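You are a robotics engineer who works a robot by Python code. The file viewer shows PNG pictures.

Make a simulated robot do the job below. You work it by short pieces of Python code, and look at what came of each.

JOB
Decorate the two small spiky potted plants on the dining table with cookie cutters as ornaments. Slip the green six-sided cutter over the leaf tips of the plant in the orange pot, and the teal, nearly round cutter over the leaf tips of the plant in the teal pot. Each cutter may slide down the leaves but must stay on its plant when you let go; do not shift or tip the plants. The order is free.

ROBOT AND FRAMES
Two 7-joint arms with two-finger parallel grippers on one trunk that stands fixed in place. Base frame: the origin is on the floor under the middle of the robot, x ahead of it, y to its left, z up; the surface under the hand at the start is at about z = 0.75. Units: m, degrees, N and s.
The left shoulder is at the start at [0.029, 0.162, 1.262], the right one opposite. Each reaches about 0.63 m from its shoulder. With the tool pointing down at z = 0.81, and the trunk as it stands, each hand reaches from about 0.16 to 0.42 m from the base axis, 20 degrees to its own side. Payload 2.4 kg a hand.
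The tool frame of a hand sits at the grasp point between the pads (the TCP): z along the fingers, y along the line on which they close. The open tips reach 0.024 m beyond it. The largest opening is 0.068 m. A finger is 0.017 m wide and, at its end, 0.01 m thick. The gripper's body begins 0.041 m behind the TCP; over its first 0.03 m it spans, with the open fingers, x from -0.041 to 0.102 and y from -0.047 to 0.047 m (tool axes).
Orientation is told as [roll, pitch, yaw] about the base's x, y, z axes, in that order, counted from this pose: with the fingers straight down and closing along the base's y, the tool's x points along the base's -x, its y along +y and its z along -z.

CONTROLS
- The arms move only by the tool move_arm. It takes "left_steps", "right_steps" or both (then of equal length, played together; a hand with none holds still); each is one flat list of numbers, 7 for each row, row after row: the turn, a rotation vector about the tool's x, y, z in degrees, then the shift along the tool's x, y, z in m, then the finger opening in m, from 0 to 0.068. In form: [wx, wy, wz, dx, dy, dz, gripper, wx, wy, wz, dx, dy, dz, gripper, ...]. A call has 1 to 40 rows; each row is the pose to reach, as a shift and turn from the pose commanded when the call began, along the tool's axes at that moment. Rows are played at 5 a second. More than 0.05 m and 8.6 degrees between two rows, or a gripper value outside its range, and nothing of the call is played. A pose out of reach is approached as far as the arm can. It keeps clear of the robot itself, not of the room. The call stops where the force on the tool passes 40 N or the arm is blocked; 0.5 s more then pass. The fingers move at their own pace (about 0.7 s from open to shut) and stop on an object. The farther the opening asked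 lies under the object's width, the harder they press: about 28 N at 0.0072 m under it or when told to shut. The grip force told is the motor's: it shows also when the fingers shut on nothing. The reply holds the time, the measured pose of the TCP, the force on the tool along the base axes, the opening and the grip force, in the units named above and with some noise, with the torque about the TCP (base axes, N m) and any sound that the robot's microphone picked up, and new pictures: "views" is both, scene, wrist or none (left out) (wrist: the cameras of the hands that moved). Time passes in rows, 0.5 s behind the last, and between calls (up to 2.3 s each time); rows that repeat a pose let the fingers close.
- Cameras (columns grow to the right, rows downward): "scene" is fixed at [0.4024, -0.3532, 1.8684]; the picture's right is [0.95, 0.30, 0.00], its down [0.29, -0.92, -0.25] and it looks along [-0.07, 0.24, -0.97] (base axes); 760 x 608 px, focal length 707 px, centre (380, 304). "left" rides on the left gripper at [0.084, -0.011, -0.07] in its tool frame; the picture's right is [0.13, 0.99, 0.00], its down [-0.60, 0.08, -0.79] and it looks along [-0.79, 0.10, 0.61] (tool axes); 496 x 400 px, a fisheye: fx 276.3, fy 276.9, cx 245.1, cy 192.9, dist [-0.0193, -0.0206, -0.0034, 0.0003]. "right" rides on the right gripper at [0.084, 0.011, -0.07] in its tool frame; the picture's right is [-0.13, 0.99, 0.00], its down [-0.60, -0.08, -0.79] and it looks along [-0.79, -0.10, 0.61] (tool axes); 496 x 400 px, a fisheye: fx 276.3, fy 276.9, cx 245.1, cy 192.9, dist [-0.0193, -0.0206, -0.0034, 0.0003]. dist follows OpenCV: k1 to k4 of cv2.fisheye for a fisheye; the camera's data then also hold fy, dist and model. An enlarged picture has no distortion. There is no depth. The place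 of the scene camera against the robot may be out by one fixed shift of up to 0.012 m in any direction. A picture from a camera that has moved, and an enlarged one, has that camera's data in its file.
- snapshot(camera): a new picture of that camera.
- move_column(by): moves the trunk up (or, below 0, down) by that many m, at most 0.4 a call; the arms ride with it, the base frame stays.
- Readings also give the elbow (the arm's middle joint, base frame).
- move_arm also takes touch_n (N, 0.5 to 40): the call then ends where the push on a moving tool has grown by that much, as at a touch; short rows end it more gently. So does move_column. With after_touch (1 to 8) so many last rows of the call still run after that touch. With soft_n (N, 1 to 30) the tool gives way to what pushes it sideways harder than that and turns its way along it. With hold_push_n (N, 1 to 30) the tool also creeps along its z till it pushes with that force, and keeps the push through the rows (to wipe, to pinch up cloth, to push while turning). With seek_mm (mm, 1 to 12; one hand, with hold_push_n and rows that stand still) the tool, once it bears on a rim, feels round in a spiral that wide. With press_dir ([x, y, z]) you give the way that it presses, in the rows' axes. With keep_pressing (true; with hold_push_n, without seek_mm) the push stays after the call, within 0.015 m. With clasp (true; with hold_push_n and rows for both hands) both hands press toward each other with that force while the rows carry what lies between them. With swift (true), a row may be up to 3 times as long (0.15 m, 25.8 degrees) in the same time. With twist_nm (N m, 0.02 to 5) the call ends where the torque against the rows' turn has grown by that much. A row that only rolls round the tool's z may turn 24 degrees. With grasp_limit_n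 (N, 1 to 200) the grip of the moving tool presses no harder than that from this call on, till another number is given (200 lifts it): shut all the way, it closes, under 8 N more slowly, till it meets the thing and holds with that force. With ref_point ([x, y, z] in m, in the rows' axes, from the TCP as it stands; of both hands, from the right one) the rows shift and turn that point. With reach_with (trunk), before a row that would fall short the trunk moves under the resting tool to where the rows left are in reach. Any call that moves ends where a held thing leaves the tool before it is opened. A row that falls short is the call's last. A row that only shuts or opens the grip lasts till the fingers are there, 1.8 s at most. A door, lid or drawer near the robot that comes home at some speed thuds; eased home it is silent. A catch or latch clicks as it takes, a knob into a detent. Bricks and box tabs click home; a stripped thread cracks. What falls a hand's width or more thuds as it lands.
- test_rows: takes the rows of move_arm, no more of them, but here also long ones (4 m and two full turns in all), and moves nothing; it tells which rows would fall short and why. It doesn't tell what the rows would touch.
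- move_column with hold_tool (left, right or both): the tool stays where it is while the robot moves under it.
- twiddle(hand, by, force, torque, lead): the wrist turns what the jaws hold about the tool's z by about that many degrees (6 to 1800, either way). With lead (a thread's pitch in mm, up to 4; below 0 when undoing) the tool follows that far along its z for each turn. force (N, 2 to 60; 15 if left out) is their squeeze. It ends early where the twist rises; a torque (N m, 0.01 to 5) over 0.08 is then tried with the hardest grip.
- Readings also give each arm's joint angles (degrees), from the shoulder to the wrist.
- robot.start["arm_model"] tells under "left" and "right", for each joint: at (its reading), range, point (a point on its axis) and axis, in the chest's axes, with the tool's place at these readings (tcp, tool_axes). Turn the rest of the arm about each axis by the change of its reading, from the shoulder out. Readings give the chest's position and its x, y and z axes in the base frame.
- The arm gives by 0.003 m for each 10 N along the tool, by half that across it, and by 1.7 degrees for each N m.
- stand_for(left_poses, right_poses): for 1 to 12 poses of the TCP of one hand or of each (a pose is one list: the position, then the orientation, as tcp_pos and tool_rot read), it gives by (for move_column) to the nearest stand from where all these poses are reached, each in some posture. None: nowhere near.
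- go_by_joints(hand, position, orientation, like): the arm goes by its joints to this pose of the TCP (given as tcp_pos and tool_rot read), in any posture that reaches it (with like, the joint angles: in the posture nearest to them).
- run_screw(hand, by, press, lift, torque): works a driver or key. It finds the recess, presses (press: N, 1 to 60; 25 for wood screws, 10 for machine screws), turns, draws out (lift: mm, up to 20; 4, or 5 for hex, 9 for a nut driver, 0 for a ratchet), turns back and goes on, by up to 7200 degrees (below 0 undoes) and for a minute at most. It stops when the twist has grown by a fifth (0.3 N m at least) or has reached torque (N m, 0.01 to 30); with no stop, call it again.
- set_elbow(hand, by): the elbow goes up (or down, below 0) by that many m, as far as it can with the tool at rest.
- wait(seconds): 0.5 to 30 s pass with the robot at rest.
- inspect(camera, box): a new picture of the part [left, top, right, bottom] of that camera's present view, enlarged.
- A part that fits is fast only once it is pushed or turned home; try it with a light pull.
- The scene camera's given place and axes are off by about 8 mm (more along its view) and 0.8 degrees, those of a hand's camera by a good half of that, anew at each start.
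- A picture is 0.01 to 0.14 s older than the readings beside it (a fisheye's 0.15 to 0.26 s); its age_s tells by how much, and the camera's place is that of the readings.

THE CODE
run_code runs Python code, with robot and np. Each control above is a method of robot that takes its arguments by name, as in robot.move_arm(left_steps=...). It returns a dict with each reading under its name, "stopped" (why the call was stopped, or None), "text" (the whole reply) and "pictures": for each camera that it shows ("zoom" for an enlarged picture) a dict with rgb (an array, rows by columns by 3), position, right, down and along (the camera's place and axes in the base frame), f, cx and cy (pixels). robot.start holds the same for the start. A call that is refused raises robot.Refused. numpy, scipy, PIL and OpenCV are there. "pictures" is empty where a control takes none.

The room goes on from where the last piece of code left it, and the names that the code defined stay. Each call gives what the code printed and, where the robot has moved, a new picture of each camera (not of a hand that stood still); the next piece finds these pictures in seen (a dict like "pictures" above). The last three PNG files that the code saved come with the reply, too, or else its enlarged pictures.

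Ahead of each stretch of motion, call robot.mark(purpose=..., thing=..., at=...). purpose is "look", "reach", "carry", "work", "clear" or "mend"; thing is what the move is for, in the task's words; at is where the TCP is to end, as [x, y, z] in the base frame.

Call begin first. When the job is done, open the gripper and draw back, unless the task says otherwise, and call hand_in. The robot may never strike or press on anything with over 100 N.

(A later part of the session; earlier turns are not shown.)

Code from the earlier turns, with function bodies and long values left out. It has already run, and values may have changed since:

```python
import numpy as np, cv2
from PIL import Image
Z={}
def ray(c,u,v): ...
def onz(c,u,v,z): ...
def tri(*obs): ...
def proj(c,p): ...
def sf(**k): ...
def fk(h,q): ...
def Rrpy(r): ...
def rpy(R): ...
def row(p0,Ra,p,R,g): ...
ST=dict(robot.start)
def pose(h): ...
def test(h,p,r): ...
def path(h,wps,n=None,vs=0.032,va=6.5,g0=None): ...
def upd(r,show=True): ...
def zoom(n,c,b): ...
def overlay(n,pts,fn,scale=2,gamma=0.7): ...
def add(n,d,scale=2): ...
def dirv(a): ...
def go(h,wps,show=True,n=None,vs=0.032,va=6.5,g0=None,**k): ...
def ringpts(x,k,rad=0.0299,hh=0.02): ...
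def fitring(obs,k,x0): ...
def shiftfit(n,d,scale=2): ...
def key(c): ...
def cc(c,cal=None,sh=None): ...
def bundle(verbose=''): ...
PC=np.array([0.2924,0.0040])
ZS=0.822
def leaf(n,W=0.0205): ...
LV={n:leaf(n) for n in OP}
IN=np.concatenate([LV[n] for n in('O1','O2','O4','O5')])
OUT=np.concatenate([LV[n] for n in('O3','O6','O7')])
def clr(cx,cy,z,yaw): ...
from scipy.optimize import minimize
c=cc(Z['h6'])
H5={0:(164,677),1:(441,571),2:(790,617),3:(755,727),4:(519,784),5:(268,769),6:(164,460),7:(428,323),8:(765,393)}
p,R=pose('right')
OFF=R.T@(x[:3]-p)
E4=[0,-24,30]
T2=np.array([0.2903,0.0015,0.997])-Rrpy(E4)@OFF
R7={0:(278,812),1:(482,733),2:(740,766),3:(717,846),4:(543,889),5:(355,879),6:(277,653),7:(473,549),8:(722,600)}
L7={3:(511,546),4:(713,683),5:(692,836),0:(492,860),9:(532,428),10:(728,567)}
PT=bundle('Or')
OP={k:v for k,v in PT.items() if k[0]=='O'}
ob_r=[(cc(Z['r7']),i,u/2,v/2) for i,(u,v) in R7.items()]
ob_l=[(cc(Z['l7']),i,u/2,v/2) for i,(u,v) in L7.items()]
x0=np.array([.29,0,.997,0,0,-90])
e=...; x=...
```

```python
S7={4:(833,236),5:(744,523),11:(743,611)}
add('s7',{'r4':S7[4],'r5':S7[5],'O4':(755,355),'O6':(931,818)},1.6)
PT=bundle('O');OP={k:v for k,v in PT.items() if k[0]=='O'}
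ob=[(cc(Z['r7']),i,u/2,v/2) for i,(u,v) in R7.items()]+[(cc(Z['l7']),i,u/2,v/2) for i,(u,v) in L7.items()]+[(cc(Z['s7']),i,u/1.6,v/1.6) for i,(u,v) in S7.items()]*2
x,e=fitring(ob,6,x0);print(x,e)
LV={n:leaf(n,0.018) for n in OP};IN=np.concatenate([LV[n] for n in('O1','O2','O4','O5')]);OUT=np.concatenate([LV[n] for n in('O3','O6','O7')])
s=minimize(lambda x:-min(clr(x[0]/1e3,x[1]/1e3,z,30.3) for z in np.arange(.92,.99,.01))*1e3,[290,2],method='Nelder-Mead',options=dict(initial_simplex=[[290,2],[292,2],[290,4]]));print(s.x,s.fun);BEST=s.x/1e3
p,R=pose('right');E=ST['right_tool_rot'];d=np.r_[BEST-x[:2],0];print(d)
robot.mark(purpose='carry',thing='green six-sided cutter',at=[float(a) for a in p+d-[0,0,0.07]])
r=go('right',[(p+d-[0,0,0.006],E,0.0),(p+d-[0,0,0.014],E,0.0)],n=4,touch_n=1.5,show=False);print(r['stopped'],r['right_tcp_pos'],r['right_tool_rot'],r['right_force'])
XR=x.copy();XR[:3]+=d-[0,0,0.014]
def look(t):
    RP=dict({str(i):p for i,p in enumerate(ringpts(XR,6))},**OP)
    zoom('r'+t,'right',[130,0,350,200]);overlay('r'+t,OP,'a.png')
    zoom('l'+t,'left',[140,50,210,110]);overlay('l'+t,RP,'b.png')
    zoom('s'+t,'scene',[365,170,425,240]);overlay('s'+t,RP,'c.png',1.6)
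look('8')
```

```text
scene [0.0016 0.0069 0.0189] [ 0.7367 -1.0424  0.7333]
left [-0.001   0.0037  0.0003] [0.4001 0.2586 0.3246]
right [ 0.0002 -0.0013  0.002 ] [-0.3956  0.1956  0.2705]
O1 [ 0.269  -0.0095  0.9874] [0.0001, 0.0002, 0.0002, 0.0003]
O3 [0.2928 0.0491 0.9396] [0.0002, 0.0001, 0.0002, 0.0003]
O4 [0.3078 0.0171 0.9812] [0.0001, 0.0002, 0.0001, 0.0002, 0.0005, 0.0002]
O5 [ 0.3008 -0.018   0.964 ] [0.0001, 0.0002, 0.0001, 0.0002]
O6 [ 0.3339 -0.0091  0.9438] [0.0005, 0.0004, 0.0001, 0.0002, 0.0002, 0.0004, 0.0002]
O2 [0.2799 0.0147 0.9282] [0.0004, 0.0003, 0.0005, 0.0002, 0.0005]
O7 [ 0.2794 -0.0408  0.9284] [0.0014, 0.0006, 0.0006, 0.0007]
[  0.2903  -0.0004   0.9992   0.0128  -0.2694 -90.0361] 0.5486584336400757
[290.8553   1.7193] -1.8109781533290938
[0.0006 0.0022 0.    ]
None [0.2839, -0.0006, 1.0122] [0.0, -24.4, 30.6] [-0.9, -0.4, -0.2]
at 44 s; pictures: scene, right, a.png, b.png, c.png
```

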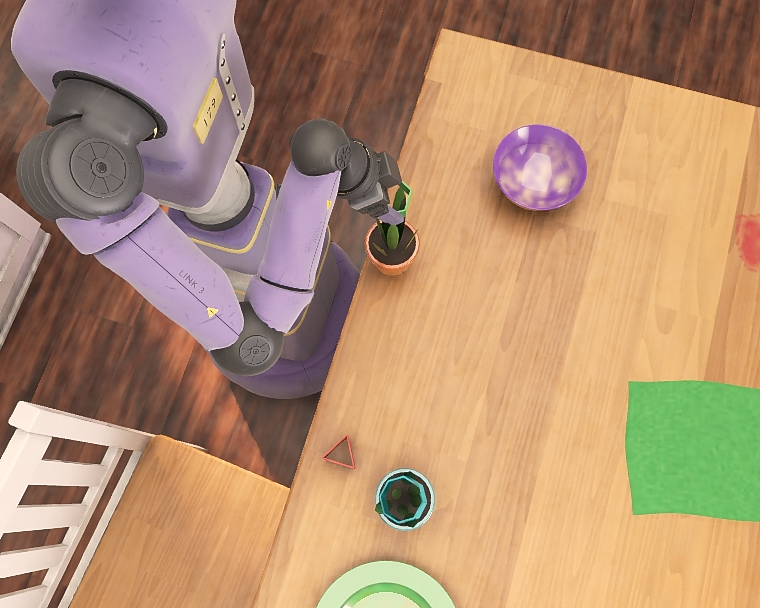

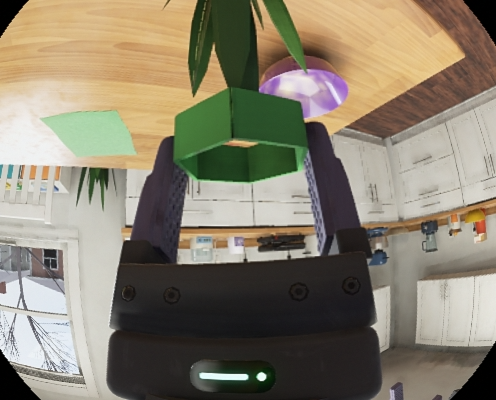

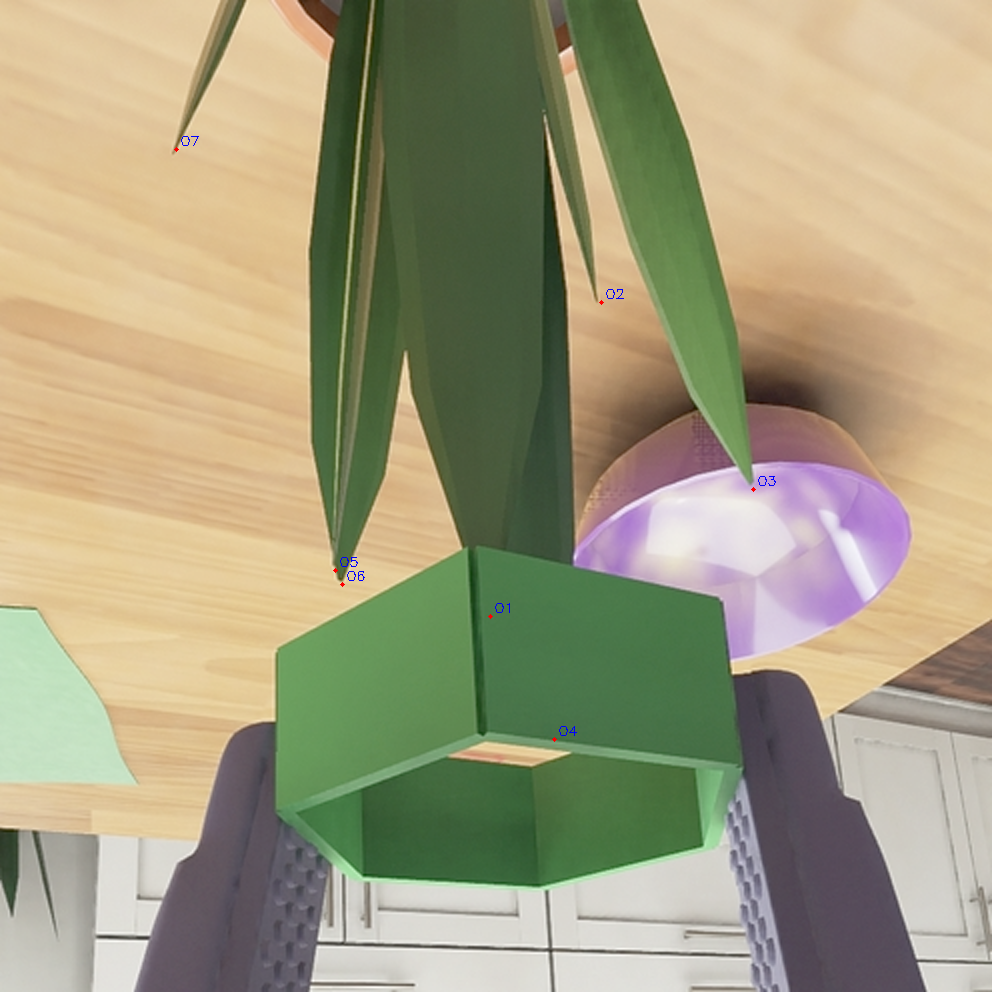

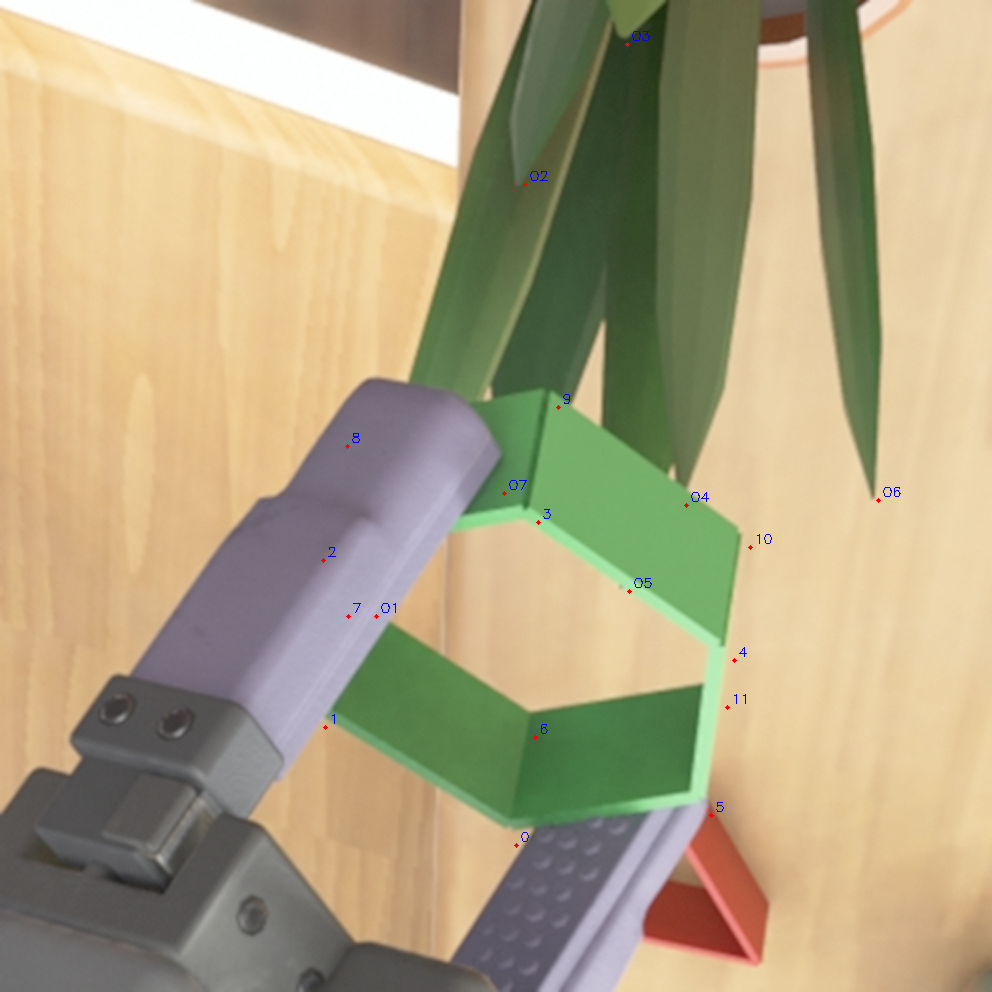

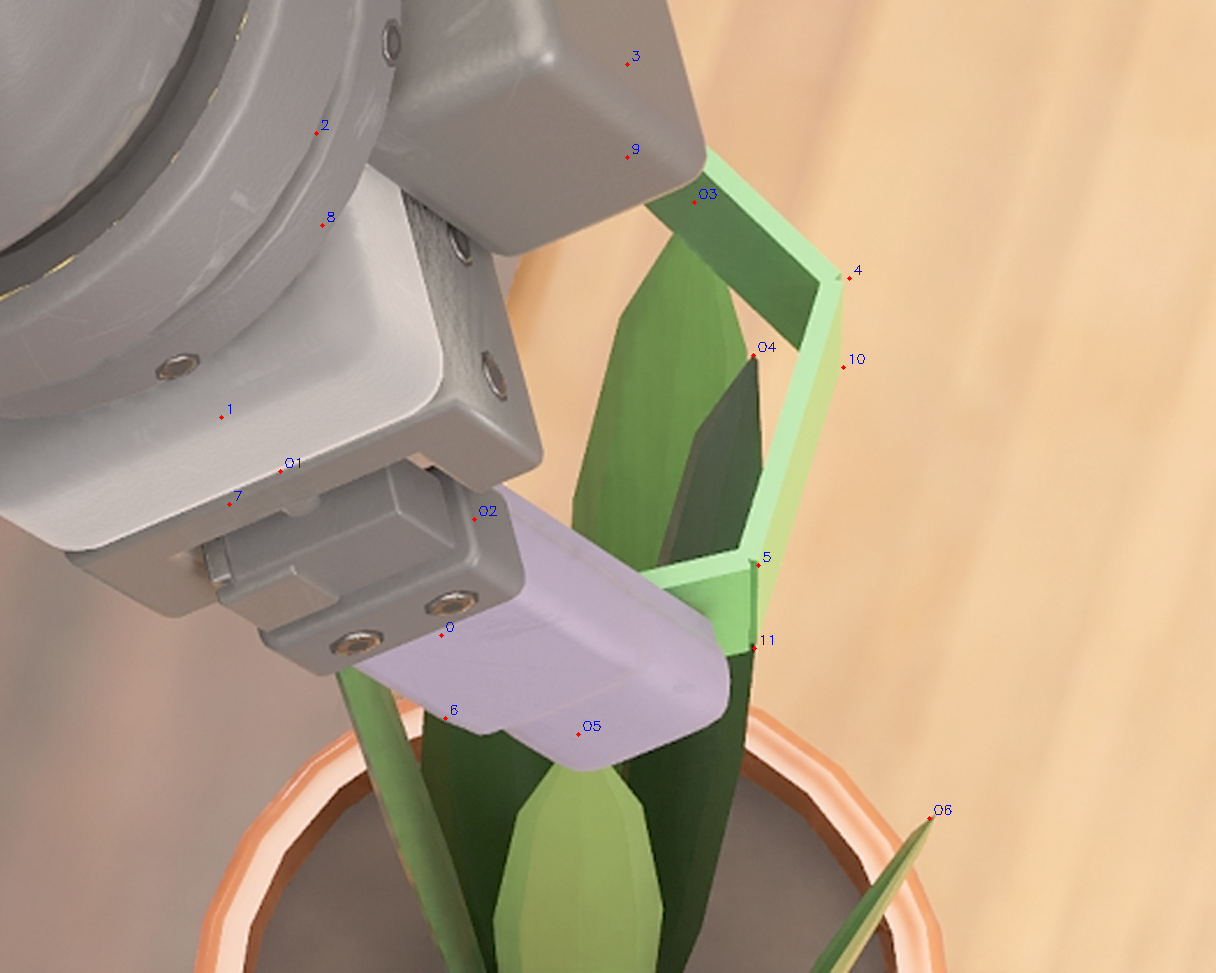

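```python
def fitnow(t,rt,lt,lr,sr):
    cr=shiftfit('r'+t,rt);ob=[(cr,i,u/2,v/2) for i,(u,v) in R7.items()]
    if lt: cl=shiftfit('l'+t,lt);ob+=[(cl,i,u/2,v/2) for i,(u,v) in lr.items()]
    ob+=[(cc(Z['s'+t]),i,u/1.6,v/1.6) for i,(u,v) in sr.items()]*2
    x,e=fitring(ob,6,XR);print(x,e,[round(float(clr(x[0],x[1],z,x[5]+120))*1e3,1) for z in np.arange(.98,.89,-.01)]);return x
x=fitnow('8',dict(O7=(174,153),O2=(597,300),O3=(751,486),O6=(341,581),O5=(335,567)),dict(O2=(519,184),O3=(625,38),O6=(874,497),O5=(622,588)),{3:(527,507),4:(725,644),5:(704,804),0:(509,828),9:(549,390),10:(740,530)},{4:(842,277),5:(754,561),11:(752,648)})
d=np.r_[BEST-x[:2],0];print(d)
if np.linalg.norm(d)<0.0015:
    p,R=pose('right');E=ST['right_tool_rot']
    r=go('right',[(p+d-[0,0,0.008],E,0.0),(p+d-[0,0,0.03],E,0.0)],n=8,touch_n=1.5,show=False);print(r['stopped'],r['right_tcp_pos'],r['right_tool_rot'],r['right_force'])
    XR=x.copy();XR[:3]+=d-[0,0,0.03];look('9')
```

```text
shift [-0.0007 -0.      0.0009] 0.42077057394047934
shift [ 0.0007 -0.0004 -0.0002] 0.4599823596609376
[  0.2902   0.0024   0.9837   0.1536  -0.2238 -89.7348] 0.4959896599854574 [2.3, 2.2, 0.9, 0.9, 1.1, 1.5, 2.0, 2.6, 3.2]
[ 0.0006 -0.0006  0.    ]
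None [0.2826, -0.0012, 0.982] [0.0, -24.4, 30.6] [0.0, 0.8, -0.1]
at 46 s; pictures: scene, right, a.png, b.png, c.png
```

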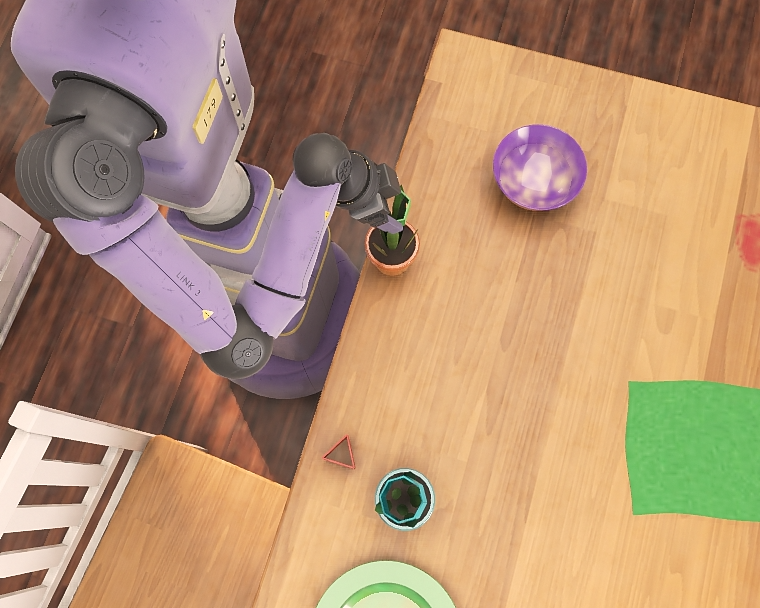

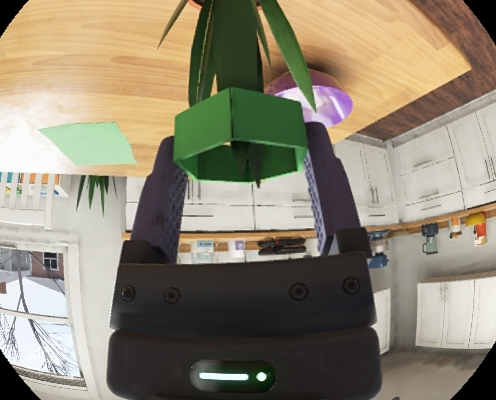

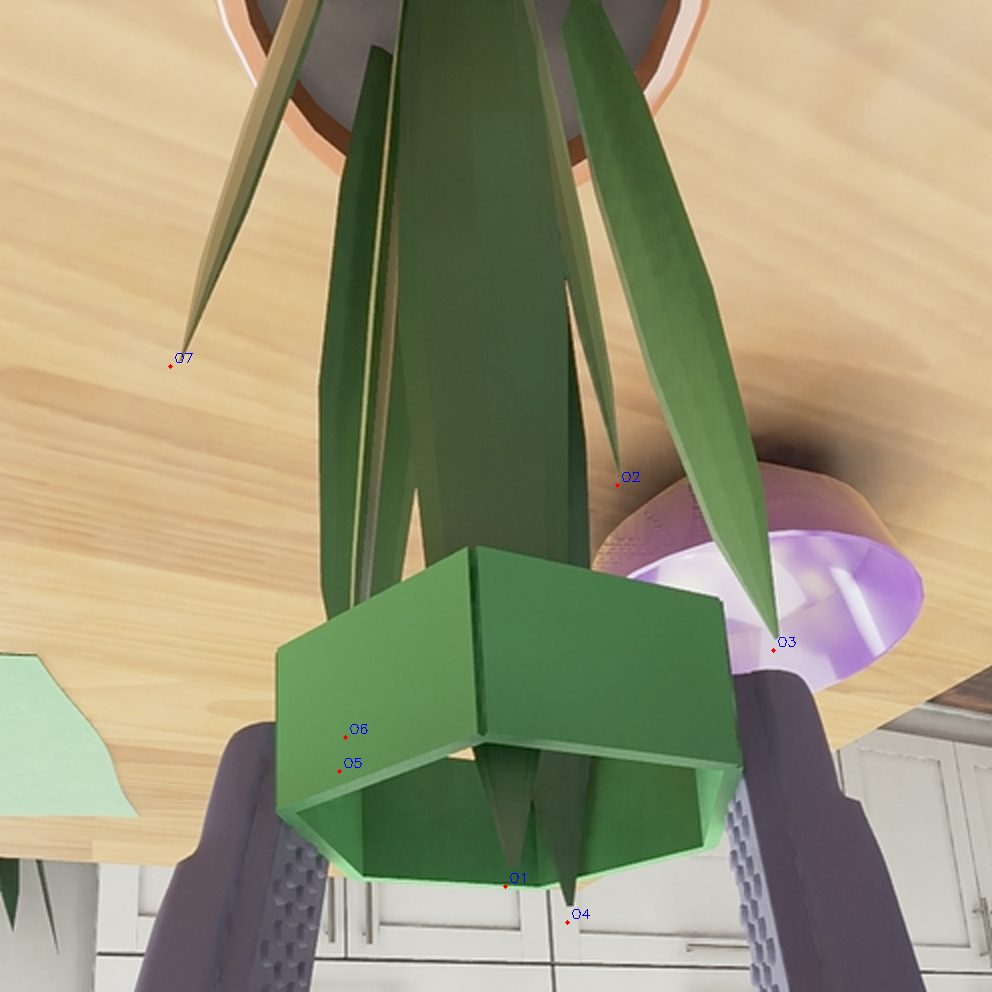

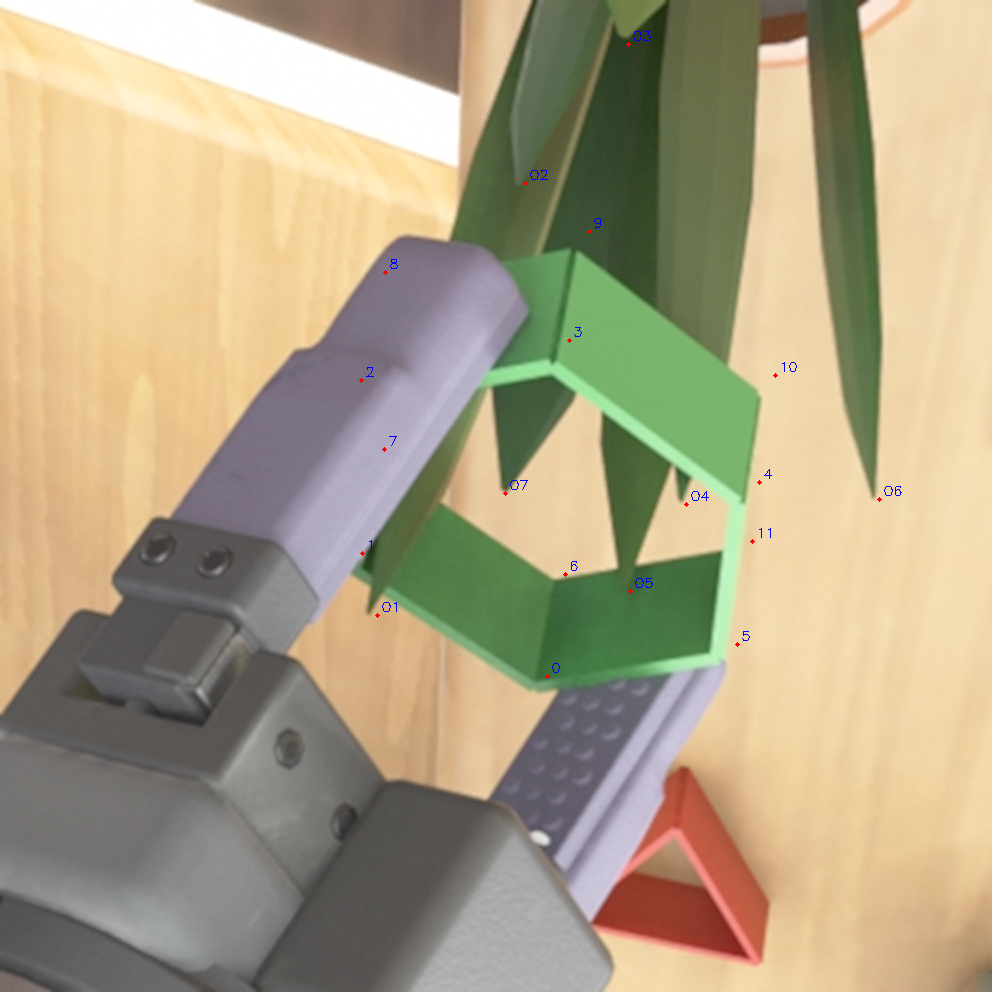

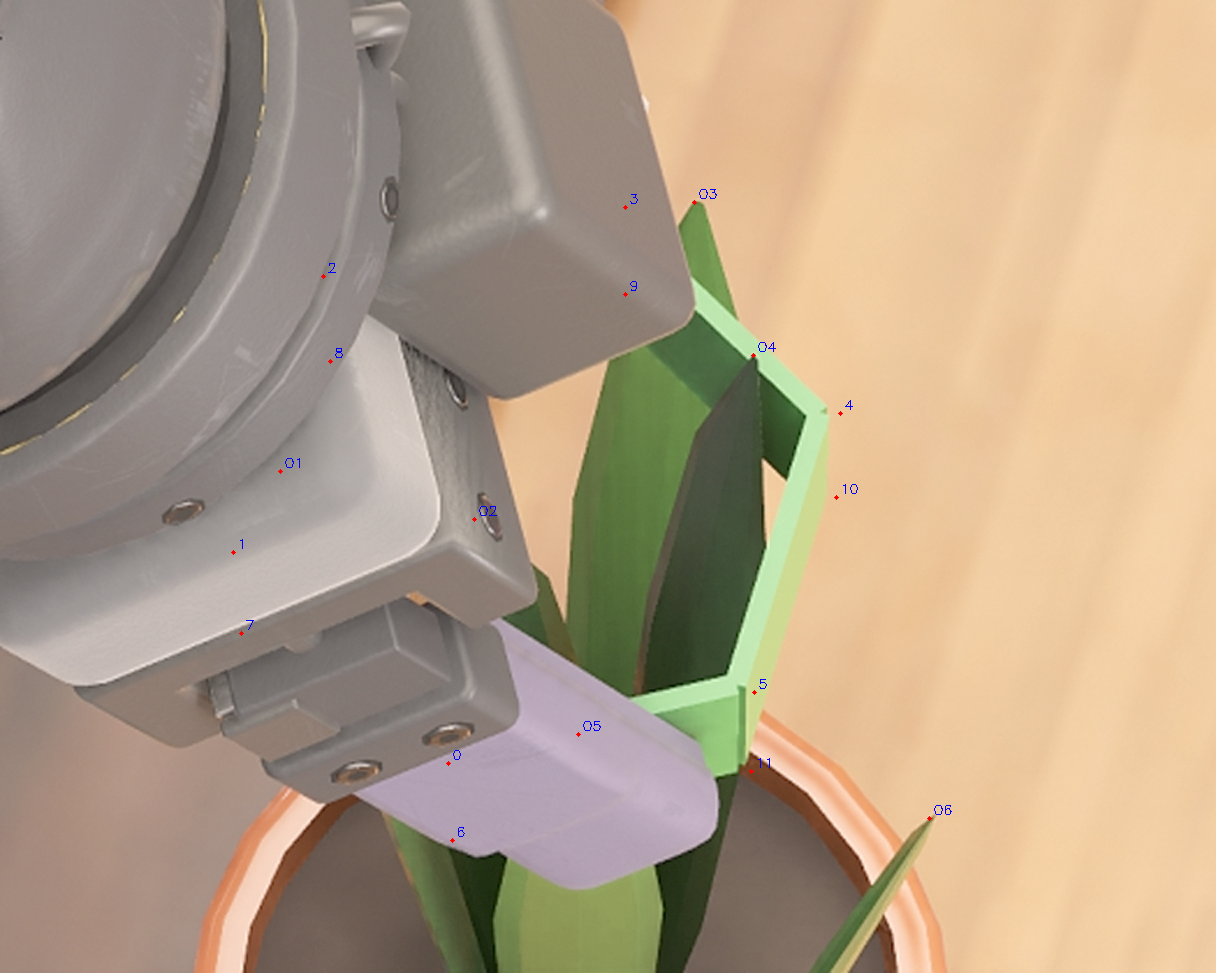

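```python
x=fitnow('9',dict(O7=(181,361),O2=(620,476),O3=(777,639),O1=(513,868),O4=(570,906)),dict(O2=(519,184),O3=(625,38),O6=(875,497),O1=(370,611),O4=(682,500)),{3:(553,362),4:(747,501),5:(724,664),0:(535,690),9:(574,251),10:(760,396)},{4:(828,411),5:(741,686),11:(740,768)})
d=np.r_[BEST-x[:2],0]*0.8;dz=x[2]-0.9275;print(d,dz)
p,R=pose('right');E=ST['right_tool_rot']
r=go('right',[(p+d-[0,0,0.006],E,0.0),(p+d-[0,0,dz],E,0.0)],n=8,touch_n=1.5,show=False);print(r['stopped'],r['right_tcp_pos'],r['right_tool_rot'],r['right_force'])
XR=x.copy();XR[:3]+=d-[0,0,dz]
zoom('r10','right',[130,40,350,290]);zoom('l10','left',[140,35,215,110]);zoom('s10','scene',[345,175,445,285])
```

```text
shift [-0.0008 -0.0013  0.0023] 0.42299865017963323
shift [ 0.0007 -0.0005 -0.0002] 0.5584564821312643
[  0.29     0.0009   0.9564   0.4487   0.0568 -89.8804] 0.6246781595960413 [0.9, 0.8, 0.7, 0.6, 0.6, 0.6, 1.0, 1.4, 1.8]
[0.0007 0.0007 0.    ] 0.02887900847495606
None [0.2849, -0.0015, 0.9529] [0.0, -24.4, 30.6] [-0.9, -0.3, -0.5]
at 48 s; pictures: scene, right, 222_zoom.png, 223_zoom.png, 224_zoom.png
```

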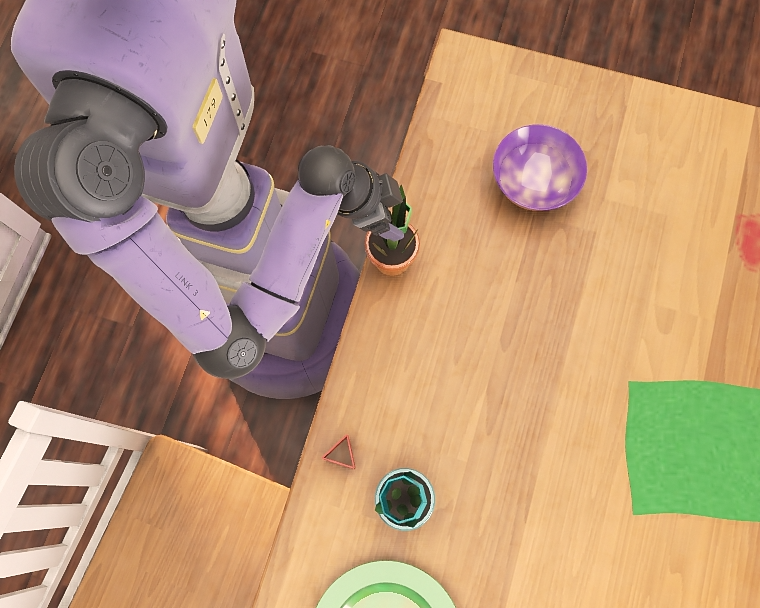

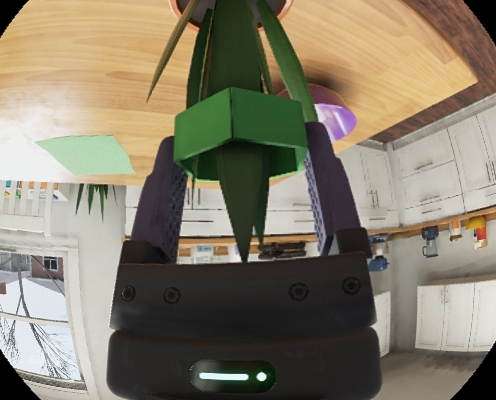

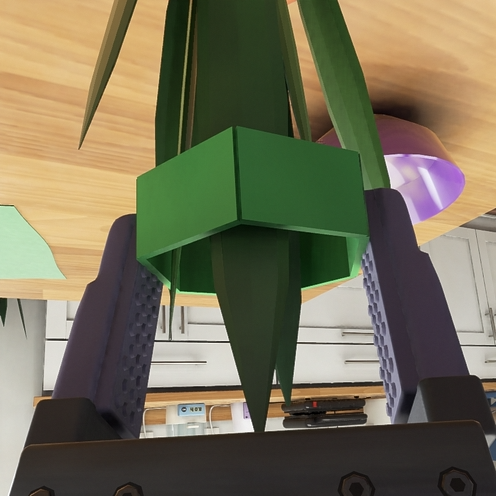

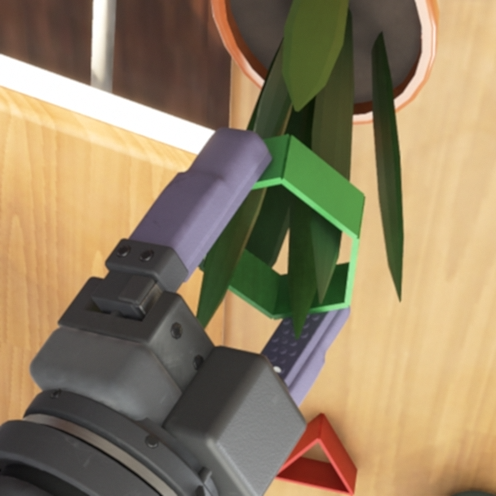

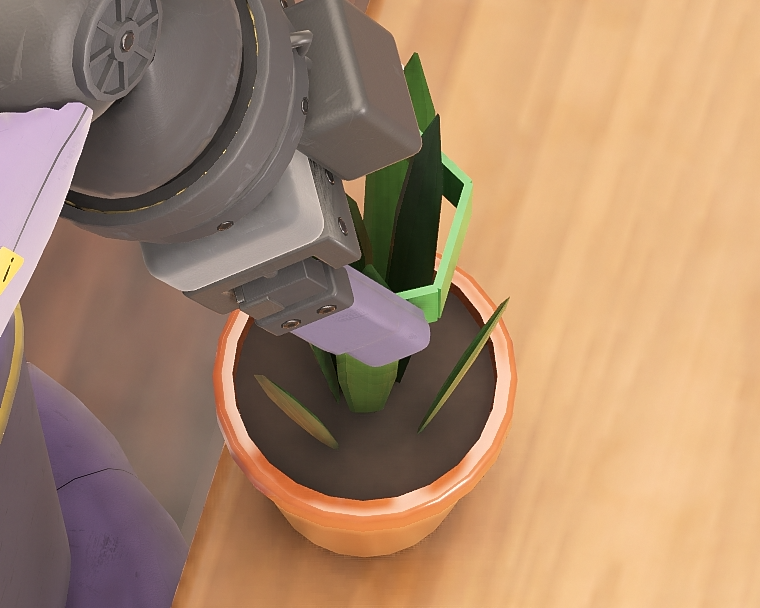

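```python
p,R=pose('right');E=ST['right_tool_rot']
END=[0.31,-0.17,1.15]
robot.mark(purpose='clear',thing='green six-sided cutter',at=END)
r=upd(robot.move_arm(right_steps=[0,0,0,0,0,0,0.068]),False);print([l for l in r['text'].split('\n') if not l.startswith(('left','chest','trunk'))])
r=go('right',[(p+[0,0,0.08],E,0.068),(END,[0,-20,25],0.068)],vs=0.028)
zoom('lf','left',[150,5,230,95]);zoom('sf','scene',[345,175,445,285]);zoom('sf2','scene',[360,455,450,545])
```

```text
['time: 48.8', 'right_tcp_pos: [0.2846, -0.0013, 0.9524]', 'right_tool_rot: [0.0, -24.3, 30.2]', 'right_force: [-0.3, 0.3, 0.0]', 'right_mean force: [0.15, 0.17, -0.18]', 'right_ft_torque: [-0.02, 0.01, -0.01]', 'right_gripper_width: 0.0675', 'right_gripper_force: 0.0', 'right_joint angles: [39.1, 27.2, -71.4, 123.0, 25.9, -89.1, 49.1]', 'right_elbow: [0.1711, -0.2488, 1.07]', "right joints allow a turn about the tool's z of: [150.0, -290.0]"]
time: 52.6
left_tcp_pos: [0.3447, 0.2491, 1.2675]
left_tool_rot: [0.1, -15.0, -80.1]
left_force: [-0.3, -0.4, -0.1]
left_ft_torque: [0.0, 0.02, 0.0]
left_gripper_width: 0.068
left_gripper_force: 0.1
left_joint angles: [112.2, 59.1, -72.2, 83.7, 110.5, -115.1, -44.9]
left_elbow: [0.1653, 0.3538, 1.2977]
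right_tcp_pos: [0.31, -0.1704, 1.1504]
right_tool_rot: [0.2, -19.8, 25.0]
right_force: [-0.2, 0.3, -0.2]
right_ft_torque: [-0.01, 0.01, 0.0]
right_gripper_width: 0.0675
right_gripper_force: 0.1
right_joint angles: [72.9, 64.8, -49.1, 132.3, 86.6, -96.9, 38.0]
right_elbow: [0.1493, -0.3701, 1.2213]
right joints allow a turn about the tool's z of: [130.0, -210.0]
trunk travel left (down, up): [-0.455, 0.394]
chest position: [0.0166, -0.0009, 1.2431]
chest axes: [[0.9989, 0.0, -0.0465], [0.0, 1.0, -0.0003], [0.0465, 0.0003, 0.9989]]
at 53 s; pictures: scene, right, 229_zoom.png, 230_zoom.png, 231_zoom.png
```

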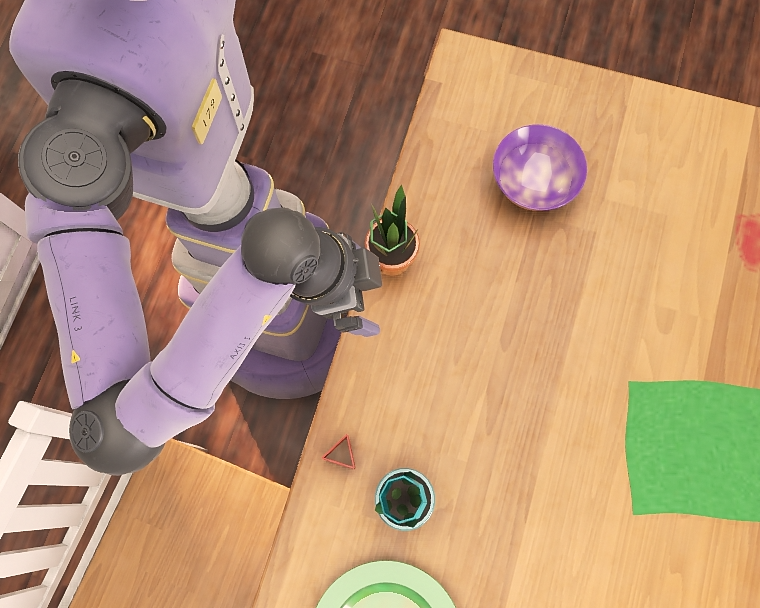

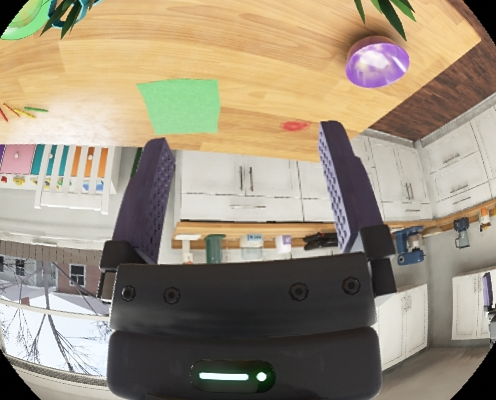

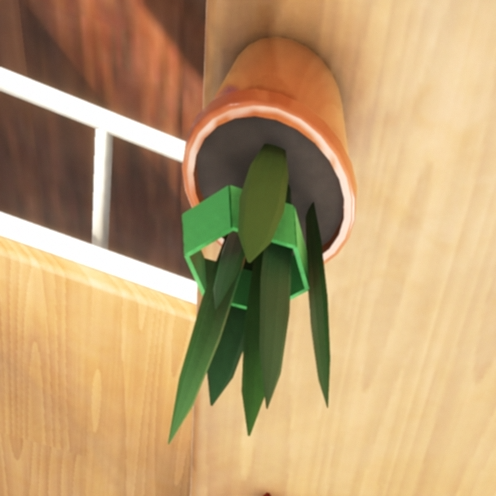

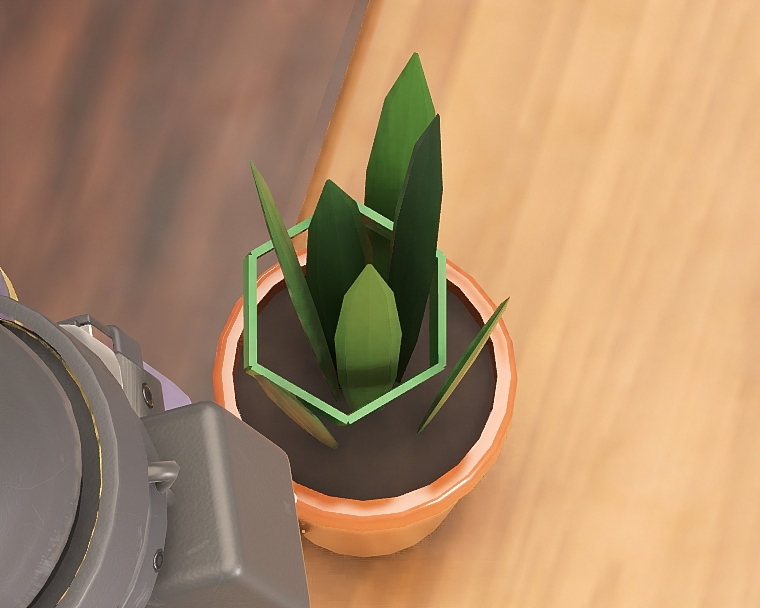

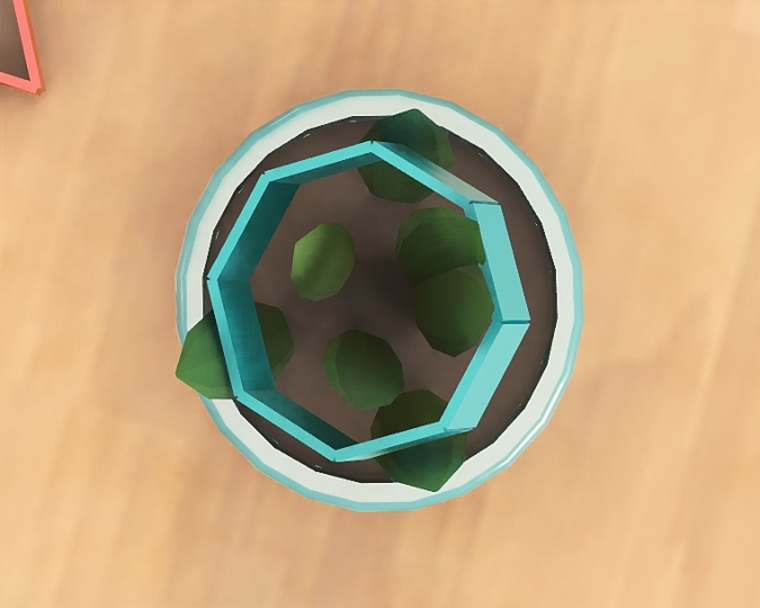

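Request:
hand_in()

```text
Handed in.
```

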